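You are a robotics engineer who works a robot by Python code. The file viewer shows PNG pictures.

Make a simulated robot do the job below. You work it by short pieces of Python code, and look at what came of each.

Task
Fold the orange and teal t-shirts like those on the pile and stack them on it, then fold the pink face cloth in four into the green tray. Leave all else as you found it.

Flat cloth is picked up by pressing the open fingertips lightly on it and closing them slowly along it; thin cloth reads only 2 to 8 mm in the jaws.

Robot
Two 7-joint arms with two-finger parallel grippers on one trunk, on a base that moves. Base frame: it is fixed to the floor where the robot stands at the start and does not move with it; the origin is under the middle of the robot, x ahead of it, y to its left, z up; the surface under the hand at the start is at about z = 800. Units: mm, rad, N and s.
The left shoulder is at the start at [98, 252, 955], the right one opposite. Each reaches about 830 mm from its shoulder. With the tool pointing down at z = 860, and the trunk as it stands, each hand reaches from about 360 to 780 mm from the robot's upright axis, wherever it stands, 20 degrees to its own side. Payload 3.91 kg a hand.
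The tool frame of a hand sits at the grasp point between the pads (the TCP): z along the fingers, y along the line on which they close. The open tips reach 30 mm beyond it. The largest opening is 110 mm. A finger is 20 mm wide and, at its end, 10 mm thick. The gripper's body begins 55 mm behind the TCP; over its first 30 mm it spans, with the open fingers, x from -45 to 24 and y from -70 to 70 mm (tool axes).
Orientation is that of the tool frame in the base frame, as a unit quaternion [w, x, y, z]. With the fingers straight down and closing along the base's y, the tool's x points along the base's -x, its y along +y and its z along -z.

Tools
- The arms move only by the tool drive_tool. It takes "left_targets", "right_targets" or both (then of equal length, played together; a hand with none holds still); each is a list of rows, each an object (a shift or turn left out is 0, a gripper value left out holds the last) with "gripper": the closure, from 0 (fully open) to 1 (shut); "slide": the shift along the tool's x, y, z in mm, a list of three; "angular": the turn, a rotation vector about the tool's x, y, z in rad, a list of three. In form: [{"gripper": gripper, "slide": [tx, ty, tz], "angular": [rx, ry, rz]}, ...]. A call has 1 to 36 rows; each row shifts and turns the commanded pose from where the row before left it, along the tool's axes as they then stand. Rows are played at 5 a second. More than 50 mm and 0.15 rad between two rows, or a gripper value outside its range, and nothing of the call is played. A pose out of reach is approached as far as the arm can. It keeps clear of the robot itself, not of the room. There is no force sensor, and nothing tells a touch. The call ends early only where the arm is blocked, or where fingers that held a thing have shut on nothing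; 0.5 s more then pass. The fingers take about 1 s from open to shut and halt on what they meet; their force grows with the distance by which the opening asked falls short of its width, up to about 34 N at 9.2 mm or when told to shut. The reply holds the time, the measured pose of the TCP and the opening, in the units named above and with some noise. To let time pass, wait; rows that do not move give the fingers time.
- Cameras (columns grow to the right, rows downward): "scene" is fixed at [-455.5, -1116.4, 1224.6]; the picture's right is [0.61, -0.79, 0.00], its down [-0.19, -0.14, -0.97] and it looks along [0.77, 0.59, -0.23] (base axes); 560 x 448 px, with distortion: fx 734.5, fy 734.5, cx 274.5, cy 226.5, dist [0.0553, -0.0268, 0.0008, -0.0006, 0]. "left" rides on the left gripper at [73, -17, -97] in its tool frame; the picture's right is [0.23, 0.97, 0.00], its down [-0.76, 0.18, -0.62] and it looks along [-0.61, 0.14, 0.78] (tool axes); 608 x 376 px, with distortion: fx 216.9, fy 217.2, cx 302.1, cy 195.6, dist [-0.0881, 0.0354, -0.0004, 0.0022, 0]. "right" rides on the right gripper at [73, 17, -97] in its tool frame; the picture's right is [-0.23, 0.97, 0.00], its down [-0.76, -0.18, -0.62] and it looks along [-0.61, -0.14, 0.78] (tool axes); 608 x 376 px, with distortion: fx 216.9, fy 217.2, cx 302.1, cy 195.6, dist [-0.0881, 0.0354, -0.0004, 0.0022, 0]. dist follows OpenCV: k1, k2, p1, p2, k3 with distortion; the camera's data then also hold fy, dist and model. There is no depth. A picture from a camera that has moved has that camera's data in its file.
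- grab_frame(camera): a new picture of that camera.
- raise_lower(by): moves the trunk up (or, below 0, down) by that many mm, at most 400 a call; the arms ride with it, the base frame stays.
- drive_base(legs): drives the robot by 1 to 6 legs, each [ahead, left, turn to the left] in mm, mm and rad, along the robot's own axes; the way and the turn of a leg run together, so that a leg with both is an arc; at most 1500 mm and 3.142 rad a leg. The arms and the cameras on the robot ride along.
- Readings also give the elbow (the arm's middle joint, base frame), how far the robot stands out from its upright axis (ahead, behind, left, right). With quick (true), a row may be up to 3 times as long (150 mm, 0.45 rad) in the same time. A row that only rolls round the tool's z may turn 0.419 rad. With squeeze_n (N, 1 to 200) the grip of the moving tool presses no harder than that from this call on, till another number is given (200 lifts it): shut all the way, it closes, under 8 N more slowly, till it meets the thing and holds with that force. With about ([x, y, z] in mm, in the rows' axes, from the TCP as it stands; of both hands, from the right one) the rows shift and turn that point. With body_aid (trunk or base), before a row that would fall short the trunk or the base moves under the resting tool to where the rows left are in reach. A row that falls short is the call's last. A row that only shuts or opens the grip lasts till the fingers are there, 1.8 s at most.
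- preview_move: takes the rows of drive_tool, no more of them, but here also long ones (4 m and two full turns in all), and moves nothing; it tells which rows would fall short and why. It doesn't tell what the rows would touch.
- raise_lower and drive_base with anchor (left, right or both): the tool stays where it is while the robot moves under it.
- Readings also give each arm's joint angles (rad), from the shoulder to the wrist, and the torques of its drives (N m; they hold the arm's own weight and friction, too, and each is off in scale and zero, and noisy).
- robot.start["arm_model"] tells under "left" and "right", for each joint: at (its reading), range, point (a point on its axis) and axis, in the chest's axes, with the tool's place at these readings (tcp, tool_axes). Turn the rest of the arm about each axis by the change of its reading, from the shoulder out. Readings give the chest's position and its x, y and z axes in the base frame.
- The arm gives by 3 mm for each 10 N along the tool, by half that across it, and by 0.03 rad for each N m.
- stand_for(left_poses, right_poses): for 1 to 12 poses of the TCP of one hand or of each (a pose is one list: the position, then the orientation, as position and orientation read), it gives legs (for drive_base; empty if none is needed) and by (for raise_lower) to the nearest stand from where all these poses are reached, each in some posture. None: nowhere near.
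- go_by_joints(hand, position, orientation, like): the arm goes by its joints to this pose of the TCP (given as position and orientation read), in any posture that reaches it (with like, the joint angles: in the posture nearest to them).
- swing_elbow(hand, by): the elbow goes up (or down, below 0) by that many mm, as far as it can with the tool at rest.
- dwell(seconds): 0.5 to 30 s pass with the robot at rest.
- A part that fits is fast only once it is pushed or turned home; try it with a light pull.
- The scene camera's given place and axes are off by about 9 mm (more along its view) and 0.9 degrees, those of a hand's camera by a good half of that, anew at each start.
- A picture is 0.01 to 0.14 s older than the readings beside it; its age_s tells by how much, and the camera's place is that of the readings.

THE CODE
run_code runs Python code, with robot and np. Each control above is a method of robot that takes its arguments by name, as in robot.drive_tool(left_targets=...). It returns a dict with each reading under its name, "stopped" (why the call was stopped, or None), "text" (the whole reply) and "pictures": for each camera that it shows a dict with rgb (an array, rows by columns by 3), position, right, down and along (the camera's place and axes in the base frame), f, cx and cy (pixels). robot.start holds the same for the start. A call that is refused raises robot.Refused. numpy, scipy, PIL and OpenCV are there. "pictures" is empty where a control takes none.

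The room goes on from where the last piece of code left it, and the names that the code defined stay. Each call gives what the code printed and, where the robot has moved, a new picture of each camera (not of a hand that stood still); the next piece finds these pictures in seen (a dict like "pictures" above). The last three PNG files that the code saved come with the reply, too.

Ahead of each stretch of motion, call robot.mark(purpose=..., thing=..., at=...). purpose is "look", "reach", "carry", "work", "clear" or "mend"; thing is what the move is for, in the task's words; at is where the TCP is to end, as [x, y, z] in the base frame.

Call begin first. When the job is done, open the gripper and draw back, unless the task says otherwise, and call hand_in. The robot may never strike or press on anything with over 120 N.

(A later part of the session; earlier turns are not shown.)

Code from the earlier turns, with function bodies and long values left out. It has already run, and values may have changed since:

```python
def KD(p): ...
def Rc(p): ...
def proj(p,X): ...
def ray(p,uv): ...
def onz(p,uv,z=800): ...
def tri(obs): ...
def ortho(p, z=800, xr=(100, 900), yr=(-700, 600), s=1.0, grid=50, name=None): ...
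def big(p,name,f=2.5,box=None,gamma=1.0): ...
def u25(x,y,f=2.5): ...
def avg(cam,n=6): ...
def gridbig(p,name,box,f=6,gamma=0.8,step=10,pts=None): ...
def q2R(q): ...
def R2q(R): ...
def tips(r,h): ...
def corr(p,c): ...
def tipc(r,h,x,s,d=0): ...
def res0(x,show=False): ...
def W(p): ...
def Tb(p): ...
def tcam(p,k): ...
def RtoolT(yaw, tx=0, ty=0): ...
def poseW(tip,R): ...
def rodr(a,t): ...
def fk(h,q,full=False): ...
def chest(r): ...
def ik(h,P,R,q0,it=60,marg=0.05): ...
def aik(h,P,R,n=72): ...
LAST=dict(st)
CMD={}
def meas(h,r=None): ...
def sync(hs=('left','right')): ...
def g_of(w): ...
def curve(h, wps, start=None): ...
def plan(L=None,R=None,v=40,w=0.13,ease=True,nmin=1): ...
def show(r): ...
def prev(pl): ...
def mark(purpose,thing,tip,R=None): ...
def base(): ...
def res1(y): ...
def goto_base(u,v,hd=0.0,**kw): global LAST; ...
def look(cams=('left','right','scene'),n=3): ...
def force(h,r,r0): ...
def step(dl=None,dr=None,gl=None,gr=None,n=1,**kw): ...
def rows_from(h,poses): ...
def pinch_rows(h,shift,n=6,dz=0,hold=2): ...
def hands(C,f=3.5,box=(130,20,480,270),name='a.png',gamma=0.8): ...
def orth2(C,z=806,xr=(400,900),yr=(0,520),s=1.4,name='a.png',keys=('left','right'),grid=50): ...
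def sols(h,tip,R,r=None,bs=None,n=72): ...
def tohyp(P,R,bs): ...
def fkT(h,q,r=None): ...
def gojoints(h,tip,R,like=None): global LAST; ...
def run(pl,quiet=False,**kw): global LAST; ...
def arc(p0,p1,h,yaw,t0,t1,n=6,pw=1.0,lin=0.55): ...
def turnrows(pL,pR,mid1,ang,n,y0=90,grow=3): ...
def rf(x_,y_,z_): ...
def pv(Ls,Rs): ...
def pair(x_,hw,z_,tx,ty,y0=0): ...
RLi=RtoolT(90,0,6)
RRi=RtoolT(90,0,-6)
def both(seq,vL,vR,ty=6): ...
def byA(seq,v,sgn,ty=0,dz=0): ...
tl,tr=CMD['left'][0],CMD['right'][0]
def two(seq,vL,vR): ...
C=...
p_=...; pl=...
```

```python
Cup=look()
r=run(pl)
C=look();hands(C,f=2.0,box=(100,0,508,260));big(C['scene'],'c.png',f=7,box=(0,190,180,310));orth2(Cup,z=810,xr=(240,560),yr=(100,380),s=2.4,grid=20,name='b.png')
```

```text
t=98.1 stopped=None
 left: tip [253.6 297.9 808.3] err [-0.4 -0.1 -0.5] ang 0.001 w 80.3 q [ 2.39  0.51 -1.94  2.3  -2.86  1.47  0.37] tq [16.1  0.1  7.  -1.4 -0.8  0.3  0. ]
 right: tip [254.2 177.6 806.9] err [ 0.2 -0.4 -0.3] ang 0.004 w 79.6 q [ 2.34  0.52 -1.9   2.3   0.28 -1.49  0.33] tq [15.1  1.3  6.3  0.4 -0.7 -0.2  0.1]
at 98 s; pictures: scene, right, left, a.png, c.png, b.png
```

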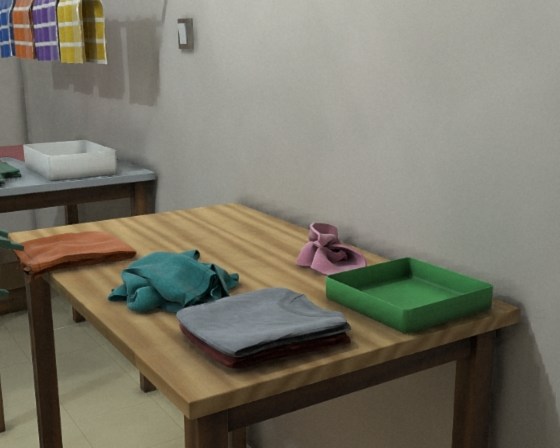

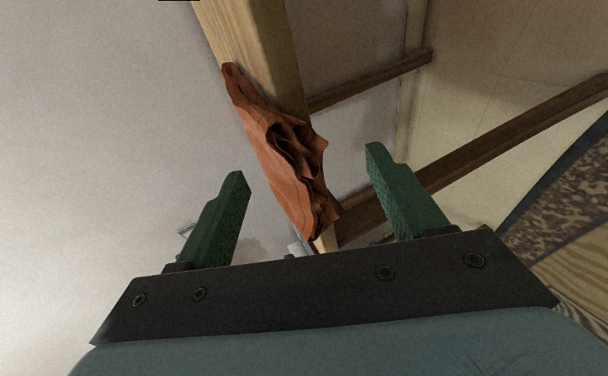

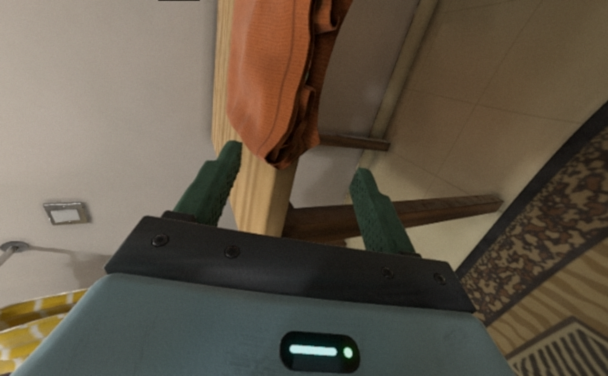

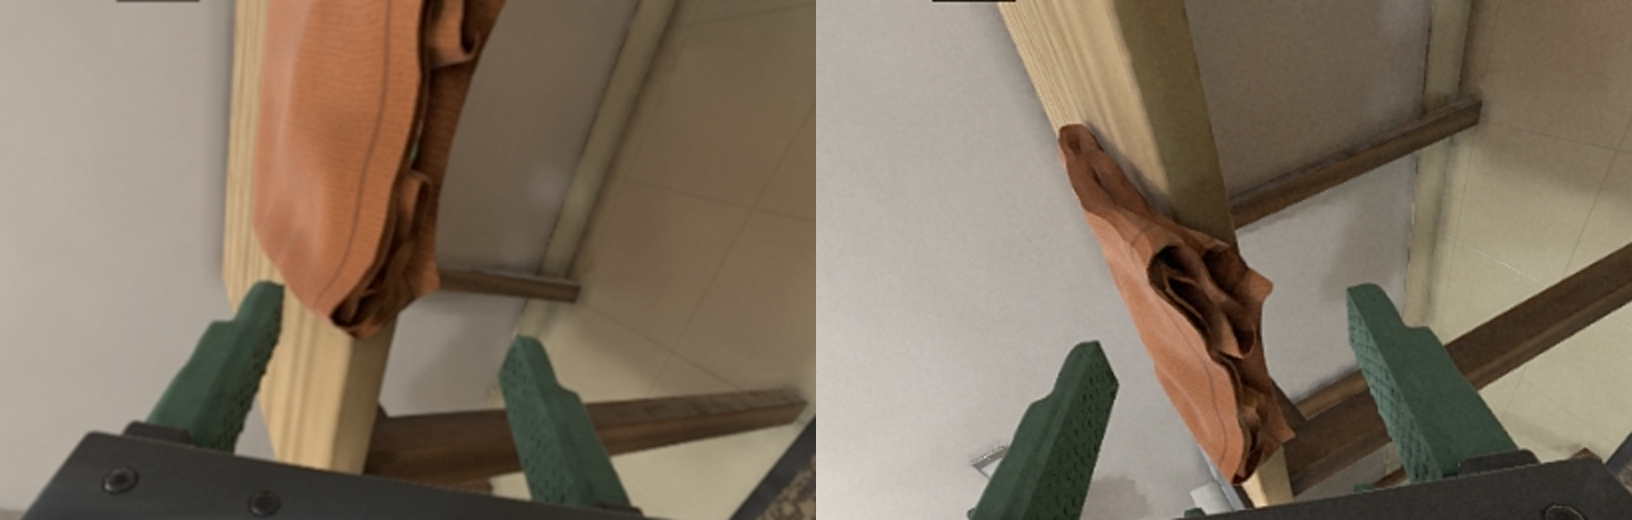

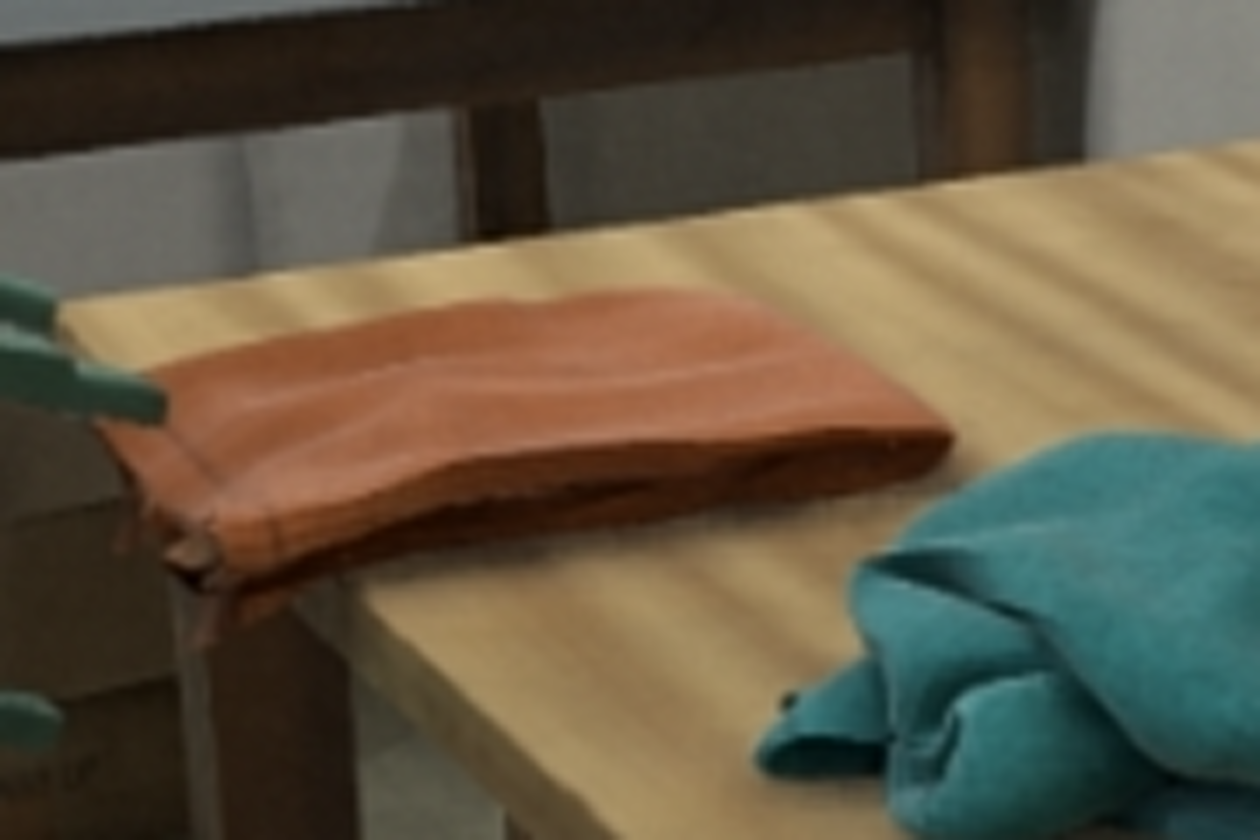

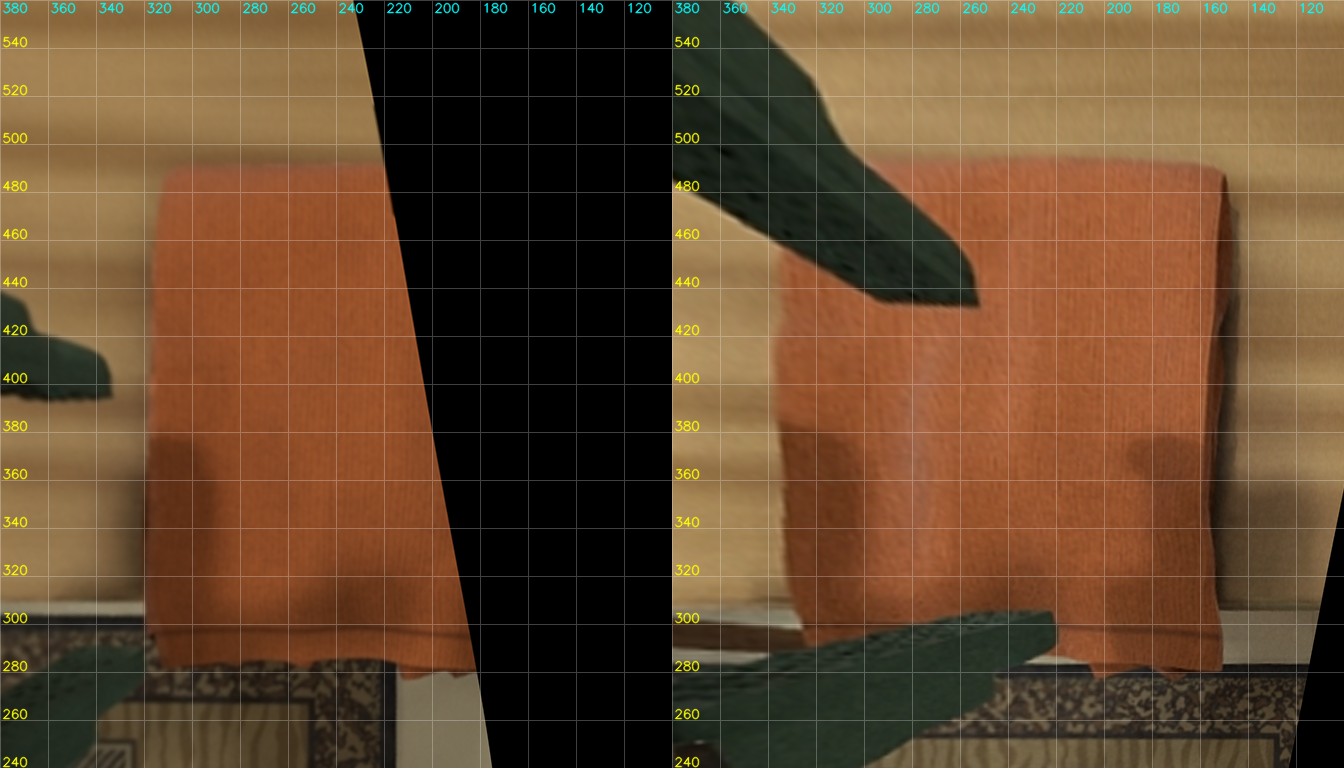

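```python
print('collarL',tri([(C['left'],(320,144)),(C['right'],(338.5,217.5))]))
print('collarR',tri([(C['scene'],(27.5,281.8)),(C['right'],(328,142.5))]))
print('shR',tri([(C['scene'],(34.5,280)),(C['right'],(306,121.5))]))
def onv(p,uv,v):
    d=ray(p,uv);o=np.array(p['position']);return o+d*(v-o[1])/d[1]
def onu(p,uv,u):
    d=ray(p,uv);o=np.array(p['position']);return o+d*(u-o[0])/d[0]
print('shL',onv(C['left'],(289,167.5),318))
print('edge z if u=312',onu(C['right'],(249.5,30),312),onu(C['right'],(274.5,100),312),onu(C['left'],(276,172.5),312),onu(C['left'],(267.5,235),312))
print(C['left']['position'],C['right']['position'])
gridbig(C['right'],'a.png',(200,20,400,260),f=5);gridbig(C['left'],'b.png',(200,20,400,260),f=5)
```

```text
collarL (array([282.179, 290.244, 774.678]), [1.3, 1.3])
collarR (array([280.232, 187.25 , 775.73 ]), [3.1, 3.1])
shR (array([289.014, 167.268, 785.023]), [1.5, 1.5])
shL [293.89  318.    793.957]
edge z if u=312 [312.    104.651 798.298] [312.    151.963 796.55 ] [312.    331.992 797.442] [312.    413.609 792.582]
[129.773 245.478 879.624] [146.786  85.395 833.297]
at 98 s; pictures: a.png, b.png
```

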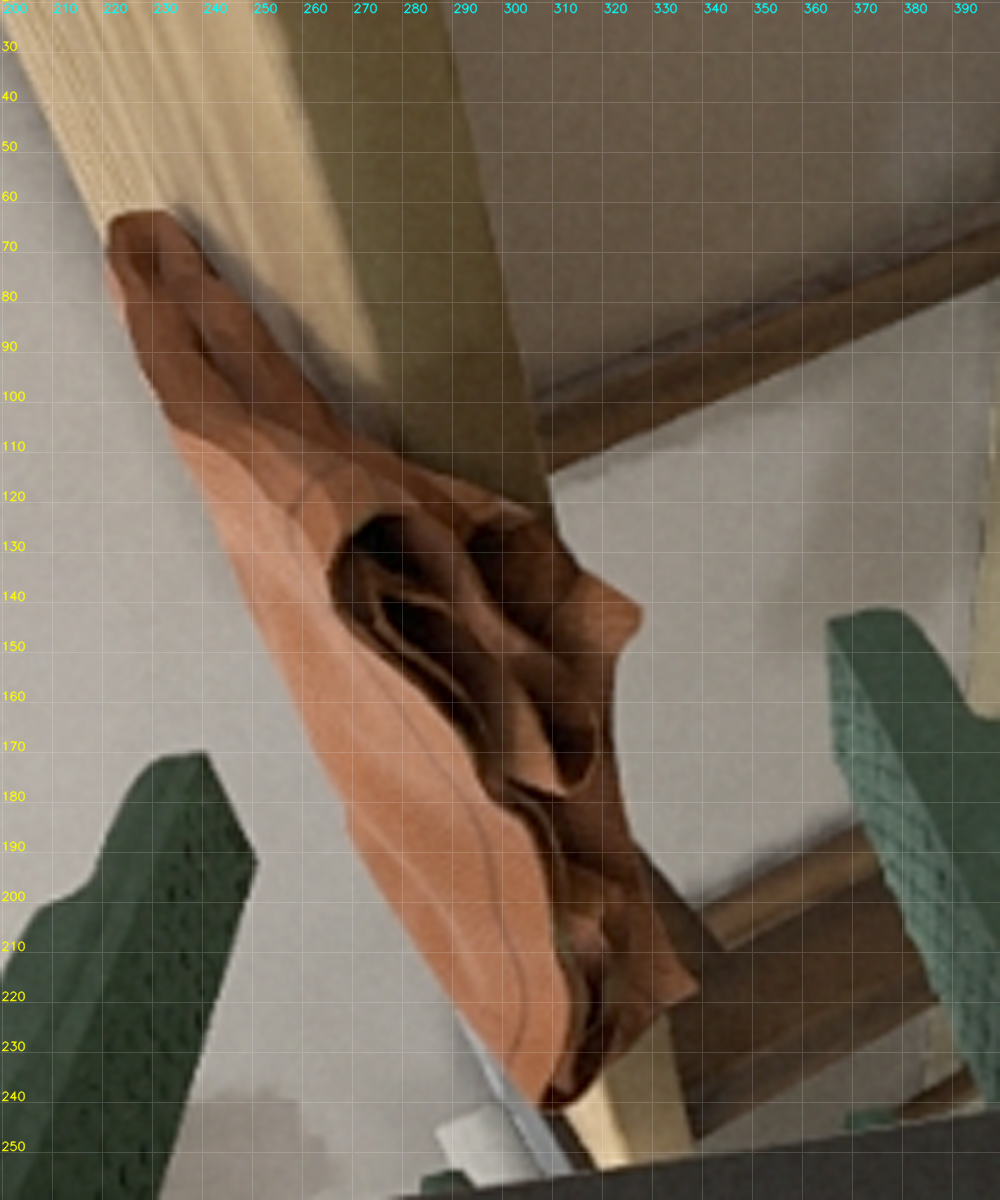

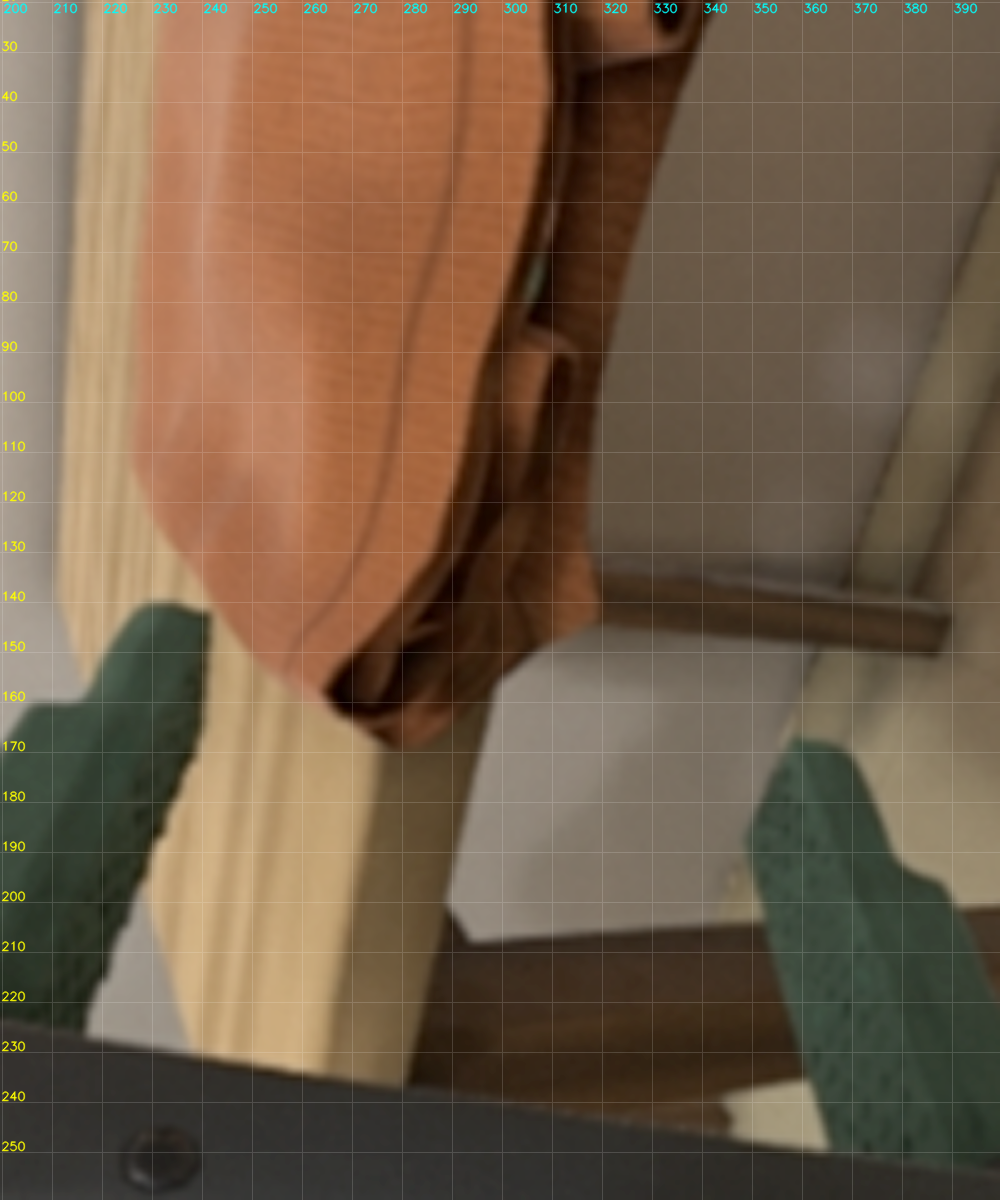

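```python
def byLow(seq,v,ty,dz=0):
    out=[]
    for u,z,w,t in seq:
        R_=RtoolT(90,t,ty);out.append((np.array([u,v,z+dz])-w/2*R_[:,1],R_,g_of(w) if w>0 else 1.0))
    return out
seq=[(244,762,90,67),(264,756,90,67),(288,754,90,67),(305,755,90,67),(306,765,76,67),(306,776,60,67),(305.5,786,44,67),(305.5,793,30,67),(305.5,797,18,67)]
pl={'left':byLow(seq,298,10,0.3),'right':byLow(seq,178,-10,-0.3)}
for h in pl:
    t,R_,g=pl[h][-1];t=t+3.5*R_[:,1];pl[h]+=[(t,R_,1.0),(t,R_,None),(t,R_,None)]
p_=prev(pl)
if 'every row' in p_['text']:
    r=run(pl)
    C=look();hands(C,f=3.2,box=(190,20,420,250));big(C['scene'],'c.png',f=7,box=(0,190,180,310))
```

```text
preview: every row is in reach
t=100.9 stopped=None
 left: tip [314.3 298.5 793.1] err [ 6.6  0.5 -9.3] ang 0.010 w 32.8 q [ 2.46  0.47 -2.06  2.1  -2.86  1.25  0.43] tq [25.9 -0.4 13.1  1.  -2.4  1.7 -0.1]
 right: tip [310.5 177.7 803. ] err [ 2.9 -0.3  1.2] ang 0.010 w 8.3 q [ 2.32  0.53 -1.89  2.13  0.26 -1.33  0.28] tq [13.6  0.9  5.5  0.9  0.  -0.   0.1]
at 101 s; pictures: scene, right, left, a.png, c.png
```

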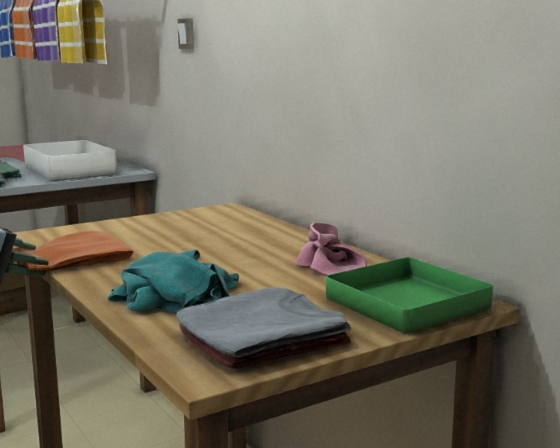

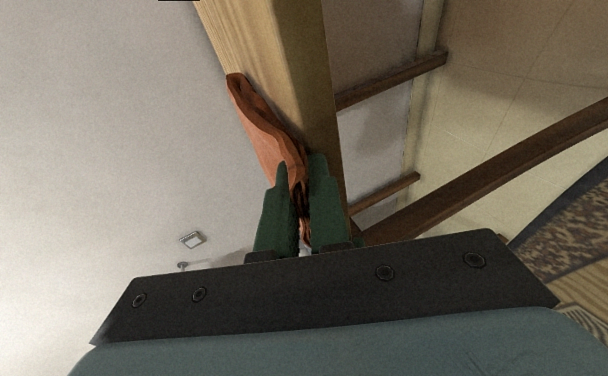

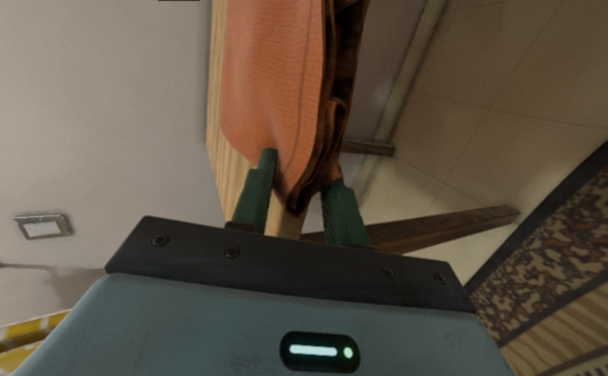

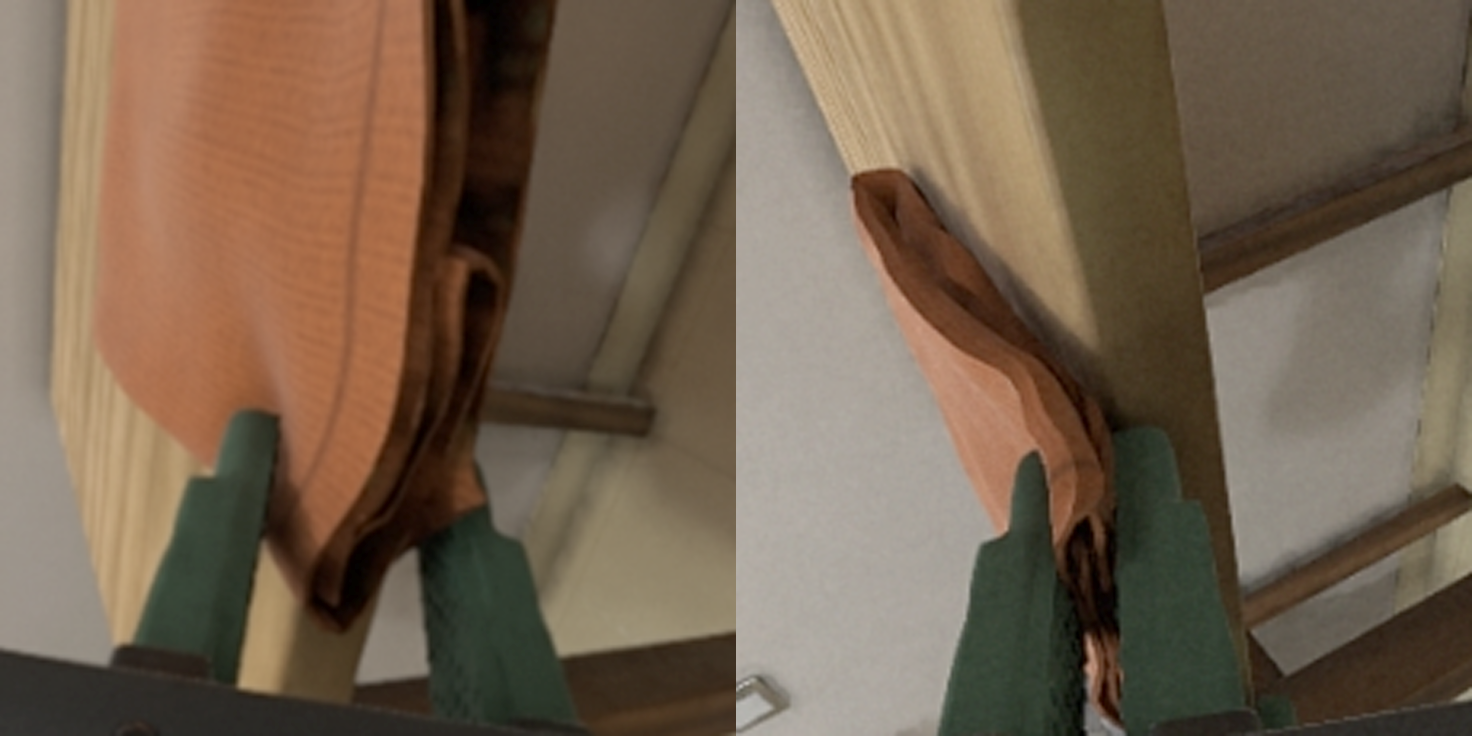

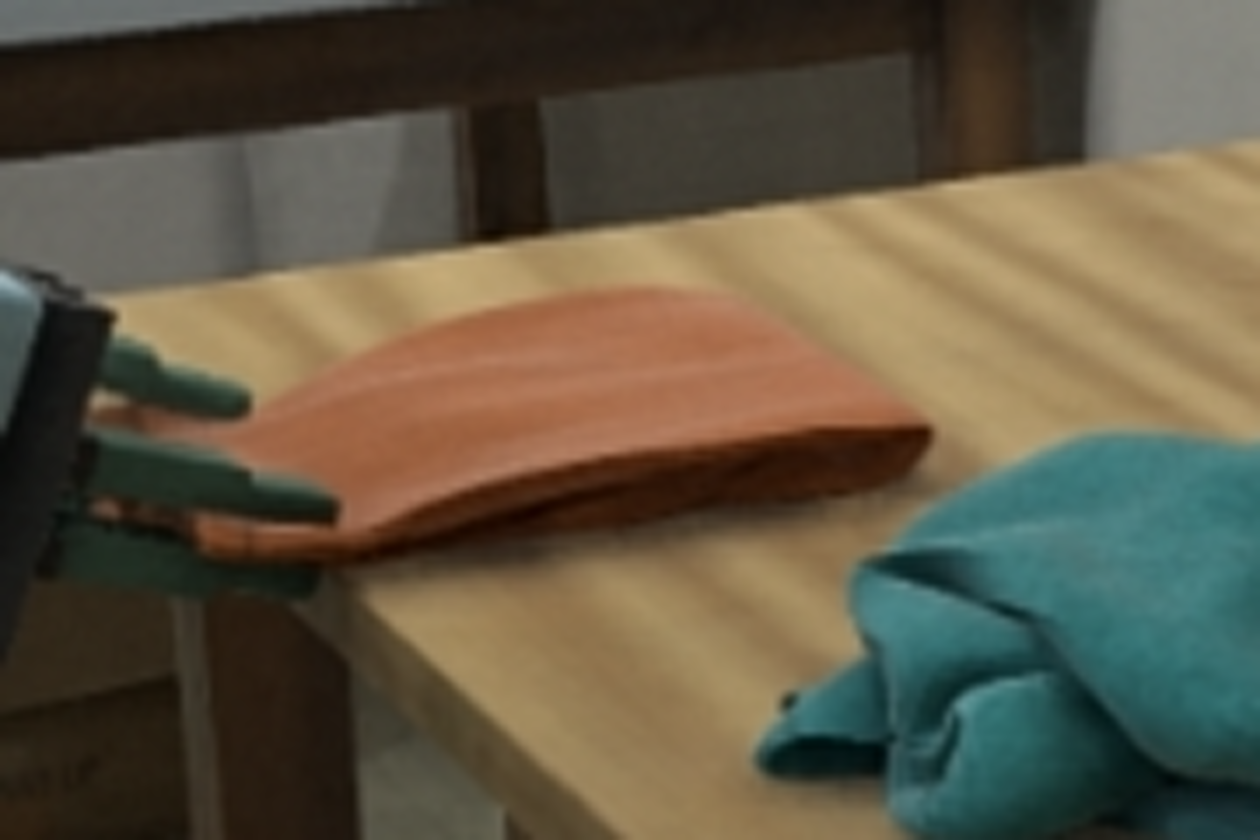

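```python
mark('mend','orange t-shirt',(303,298,803),RtoolT(90,67,10))
Rl=RtoolT(90,67,10)
rows=[(np.array([312,298,795.]),Rl,g_of(52)),(np.array([310,298,794.]),Rl,None),(np.array([308,298,796.]),Rl,None),(np.array([306,298,803.]),Rl,None),(np.array([304,298,804.]),Rl,g_of(36)),(np.array([303.5,298,804.]),Rl,g_of(20)),(np.array([303.5,298,804.]),Rl,1.0),(np.array([303.5,298,804.]),Rl,None)]
r=run({'left':rows})
C=look();hands(C,f=3.2,box=(190,20,420,250));big(C['scene'],'c.png',f=7,box=(0,190,180,310))
```

```text
t=103.7 stopped=None
 left: tip [304.3 297.6 807.2] err [ 0.8 -0.4  3.2] ang 0.014 w 6.8 q [ 2.5   0.46 -2.07  2.14 -2.85  1.28  0.44] tq [13.6 -1.2  4.5 -1.1  0.2 -0.1  0.1]
 right: tip [307.6 177.8 803.4] err [-0.  -0.2  1.6] ang 0.002 w 7.9 q [ 2.34  0.52 -1.91  2.13  0.27 -1.33  0.29] tq [14.2  0.7  6.   0.3 -0.  -0.1  0.1]
at 104 s; pictures: scene, left, a.png, c.png
```

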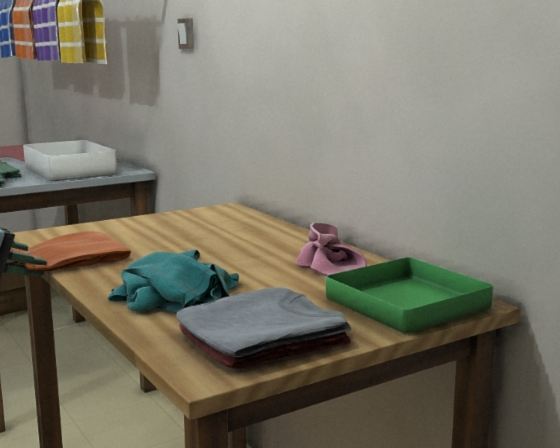

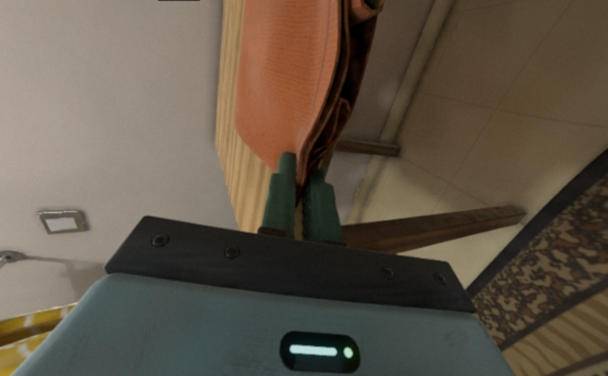

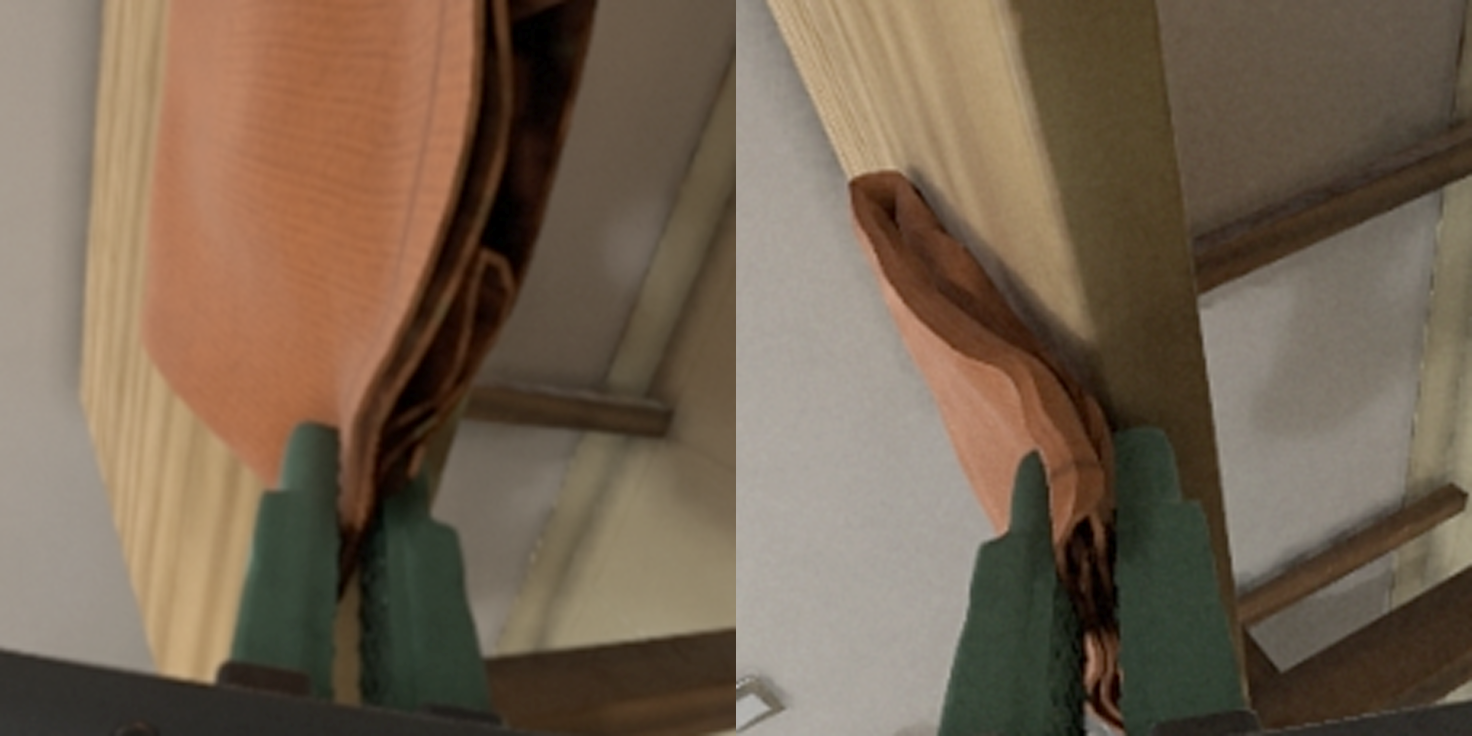

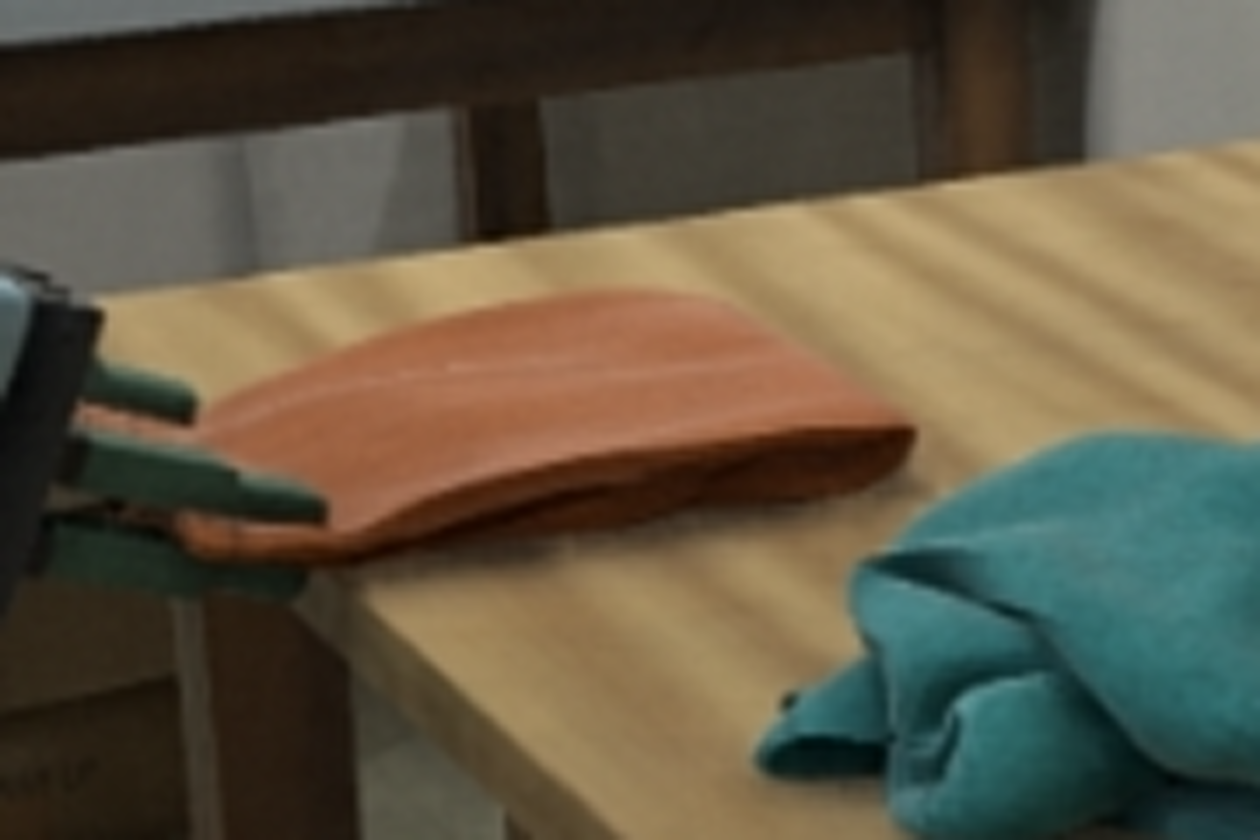

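```python
pl=plan(**two([(308,0,825,64,10,None),(322,0,875,53,10,None),(332,0,940,39,10,None),(318,0,1010,24,10,None),(230,0,1058,10,10,None),(112,0,1070,2,10,None)],298,178),v=[16,22,24,28,34,34])
p_=prev(pl);print(len(pl['left']))
if 'every row' in p_['text']:
    mark('carry','orange t-shirt',(562,-273,850))
    a={h:p[:11] for h,p in pl.items()};b_={h:p[11:] for h,p in pl.items()}
    r=run(pl)
    C=look();hands(C,f=2.4,box=(140,0,460,260))
```

```text
preview: every row is in reach
17
t=107.7 stopped=None
 left: tip [ 112.   297.5 1070.6] err [ 0.  -0.5 -0.2] ang 0.004 w 6.5 q [ 2.87  0.43 -1.33  1.61 -0.93  1.82 -0.18] tq [14.8 -0.2  5.9 -5.4 -0.  -0.   0. ]
 right: tip [ 113.2  177.4 1069.6] err [ 1.2 -0.6  0.4] ang 0.003 w 7.9 q [ 2.85  0.43 -1.3   1.62  2.2  -1.83 -0.15] tq [13.   0.4  5.7 -3.3  0.2  0.   0.2]
at 108 s; pictures: scene, right, left, a.png
```

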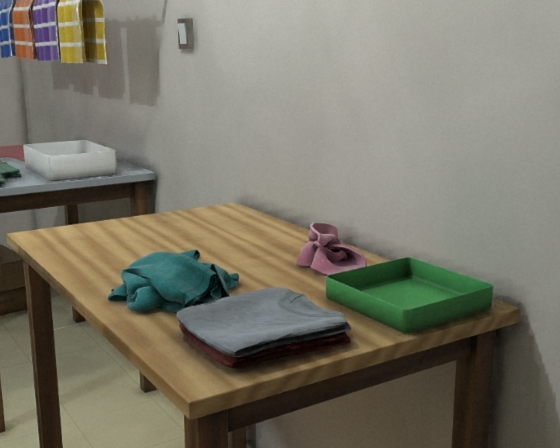

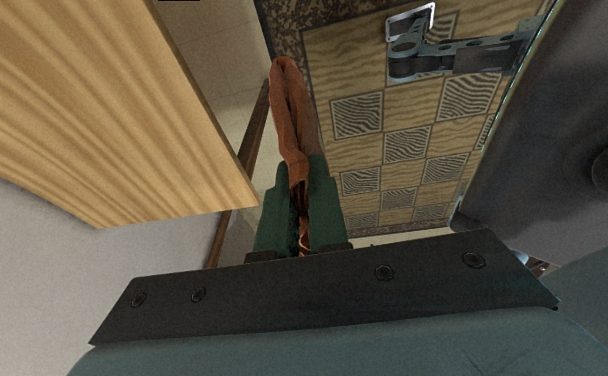

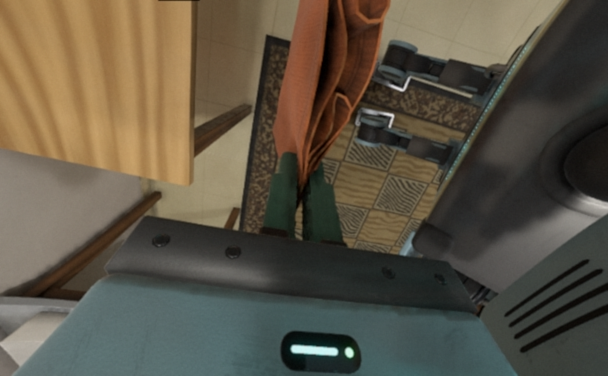

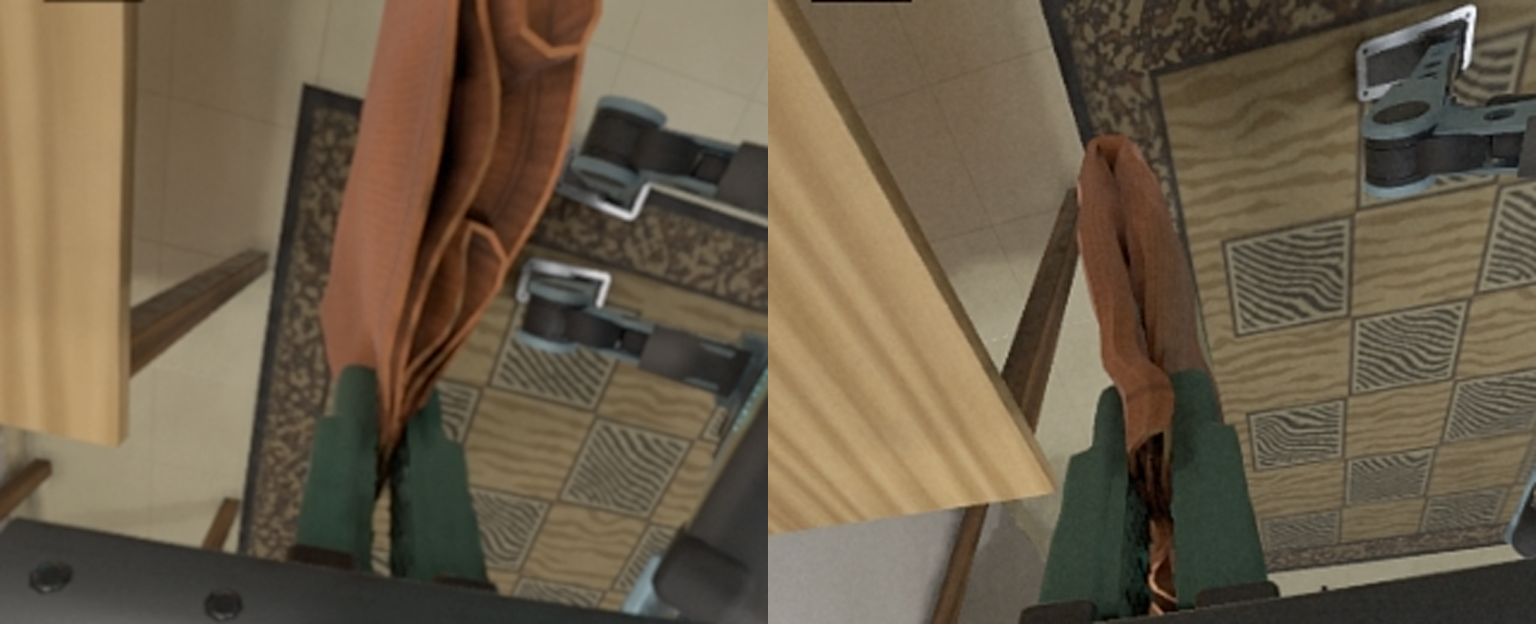

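```python
r=goto_base(-14,-337,0.003)
C=look();big(C['right'],'a.png',f=2.5,box=(0,0,608,280),gamma=0.8);big(C['scene'],'c.png',f=3.5,box=(20,60,420,400));orth2(C,z=835,xr=(340,680),yr=(-480,-180),s=2.2,grid=20,name='b.png')
```

```text
t=115.4 stopped=None
 left: tip [ 413.9 -285.5 1070.4] err [0. 0. 0.] ang 0.000 w 6.5 q [ 2.86  0.43 -1.33  1.61 -0.93  1.82 -0.18] tq [15.2  0.2  6.  -5.   0.  -0.1  0. ]
 right: tip [ 412.6 -405.7 1069.3] err [0. 0. 0.] ang 0.000 w 7.9 q [ 2.84  0.42 -1.3   1.62  2.2  -1.83 -0.15] tq [13.6  0.8  5.6 -3.5  0.1  0.   0.2]
base [ -12.23  -337.925   -0.004]
at 116 s; pictures: scene, right, left, a.png, c.png, b.png
```

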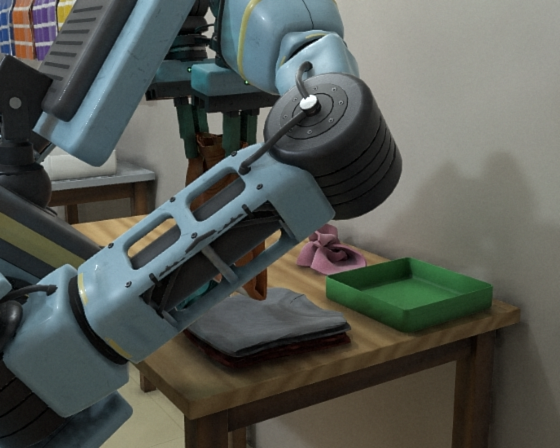

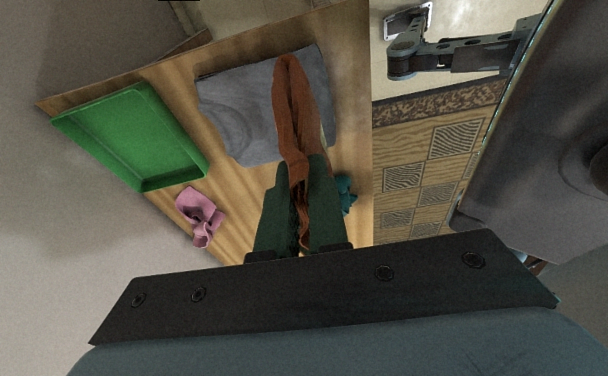

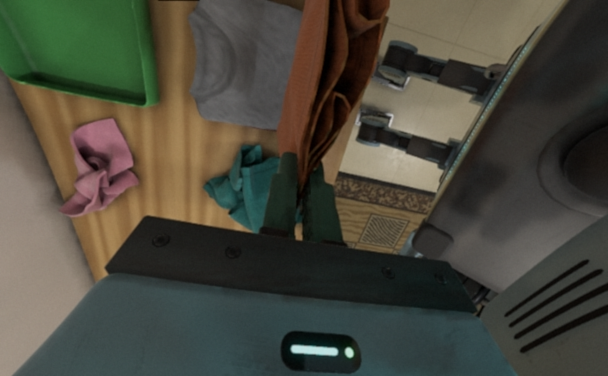

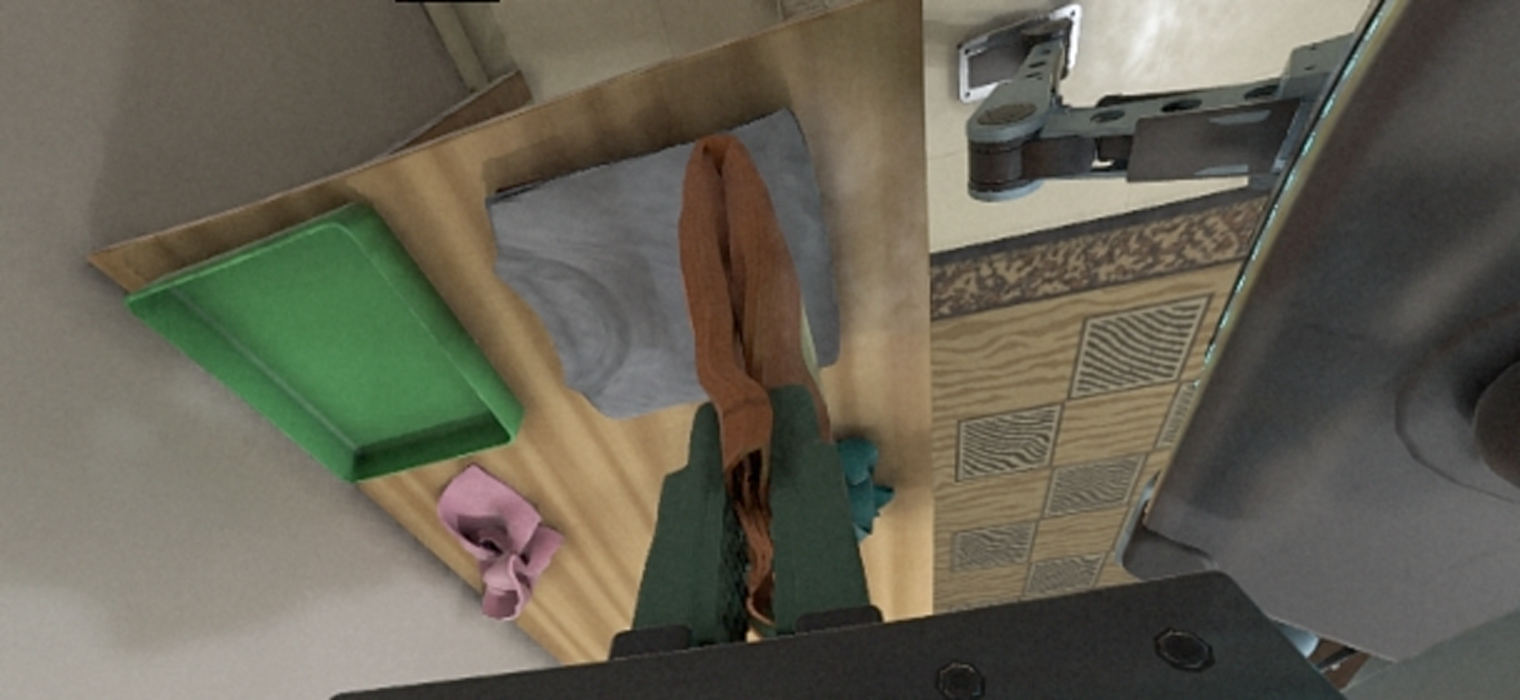

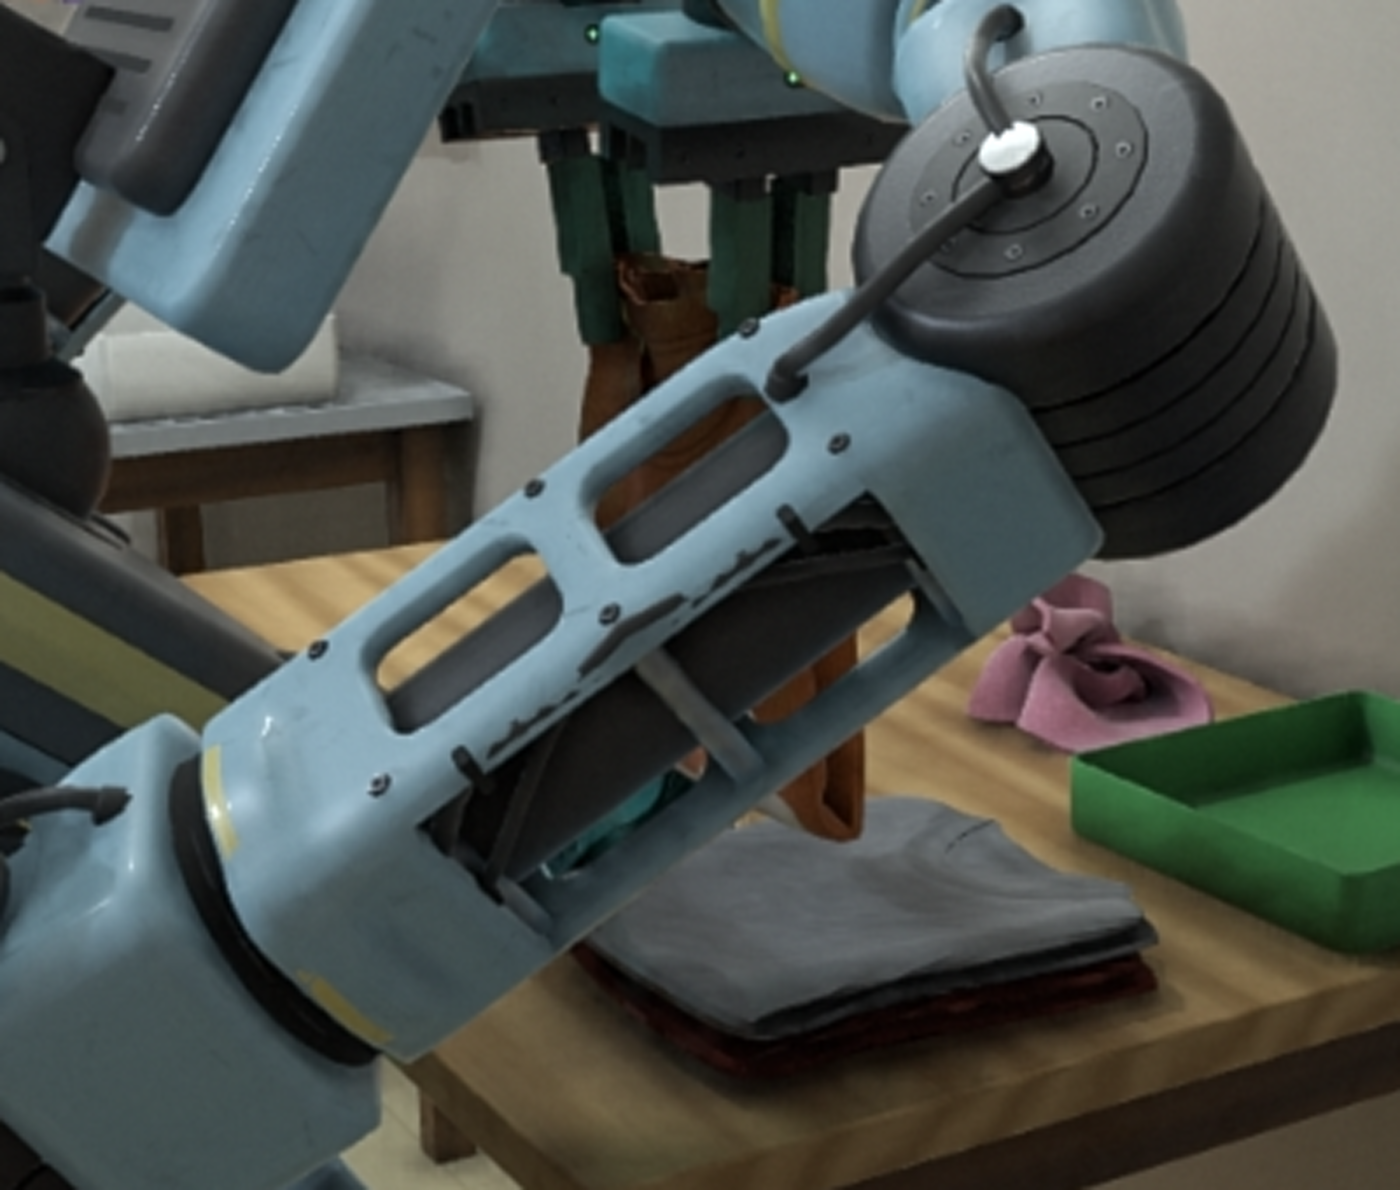

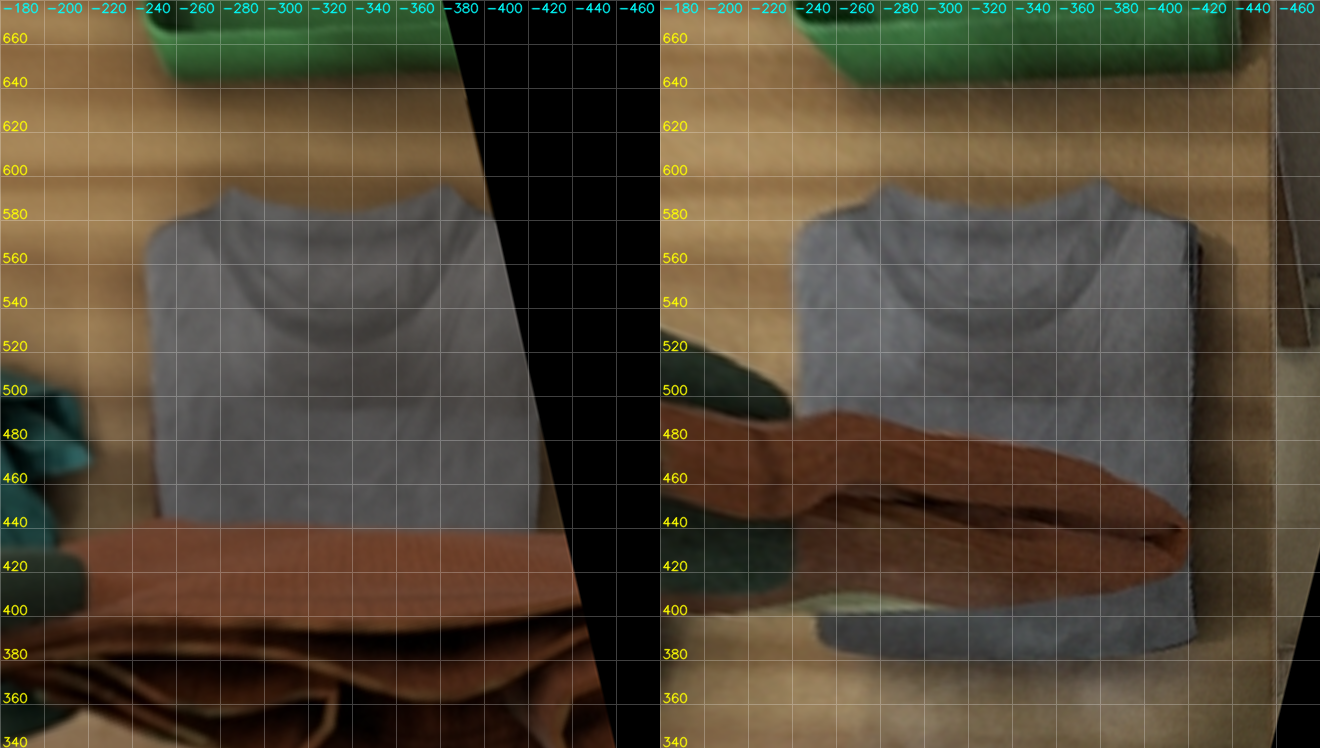

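```python
print(tri([(C['scene'],(261.4,299.5)),(C['right'],(286,54.5))]))
print('grey corner near right',tri([(C['scene'],(236,354)),(C['right'],u25(787,111))]))
print('grey collar',tri([(C['left'],(191.5,21)),(C['right'],u25(500,281))]))
def two(seq,vL,vR):
    return dict(L=[((u,vL+dv,z+0.8),RtoolT(90,tx,ty),g) for u,dv,z,tx,ty,g in seq],R=[((u,vR-dv,z-0.8),RtoolT(90,tx,-ty),g) for u,dv,z,tx,ty,g in seq])
for te in(-30,-36,-42):
    pl=plan(**two([(392,0,1040,0,10,None),(392,0,1014,-2,10,None),(445,0,992,-12,10,None),(500,0,945,-22,10,None),(540,0,892,te+4,10,None),(558,0,856,te,10,None)],-274,-394),v=20)
    p_=prev(pl)
```

```text
(array([ 424.477, -435.599,  905.37 ]), [1.1, 1.1])
grey corner near right (array([ 392.629, -422.495,  833.382]), [1.8, 1.8])
grey collar (array([ 587.091, -378.322,  848.561]), [2.4, 2.4])
preview: every row is in reach
preview: every row is in reach
preview: right hand would fall short: row 16, 17 (row 16: joint 5, 6 at its end (1 is at the shoulder); short by 14.0 mm and 0.017 rad; no clear posture reaches the last pose from here; it does with the base 100.0 mm ahead and 0.0 to the left; it does with the tool turned by [-0.244, -0.454, -0.07] rad about the base axes; with body_aid the robot looks for a place from which the rows are in reach)
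at 117 s; pictures: scene
```

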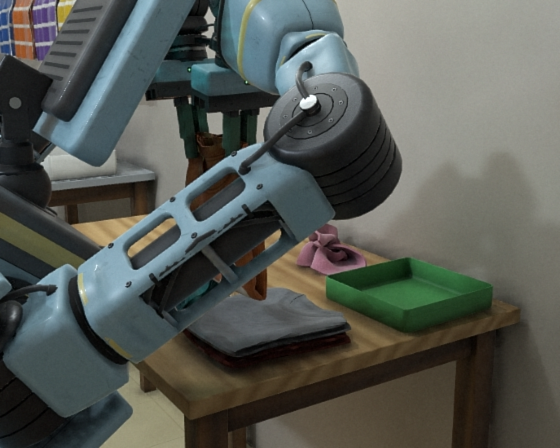

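```python
pl=plan(**two([(386,0,1035,0,10,None),(380,0,1001,-2,10,None),(412,0,988,-9,10,None),(456,0,972,-17,10,None)],-272,-392),v=[20,14,16,18])
mark('carry','orange t-shirt',(553,-272,857),RtoolT(90,-36,10))
r=run(pl)
C=look();big(C['right'],'a.png',f=3,box=(100,0,508,270),gamma=0.8);big(C['scene'],'c.png',f=5,box=(130,170,400,390))
```

```text
t=120.1 stopped=None
 left: tip [ 455.4 -271.5  972.5] err [-0.6  0.5 -0.3] ang 0.001 w 6.5 q [ 2.61  0.44 -1.42  1.51 -0.88  1.83 -0.28] tq [18.4 -0.4  6.8 -3.2  0.2 -0.1  0. ]
 right: tip [ 455.7 -391.4  970.9] err [-0.3  0.6 -0.3] ang 0.005 w 7.6 q [ 2.59  0.36 -1.39  1.47  2.23 -1.82 -0.26] tq [17.3  2.1  6.6 -1.7  0.3  0.1  0.3]
at 120 s; pictures: scene, right, left, a.png, c.png
```

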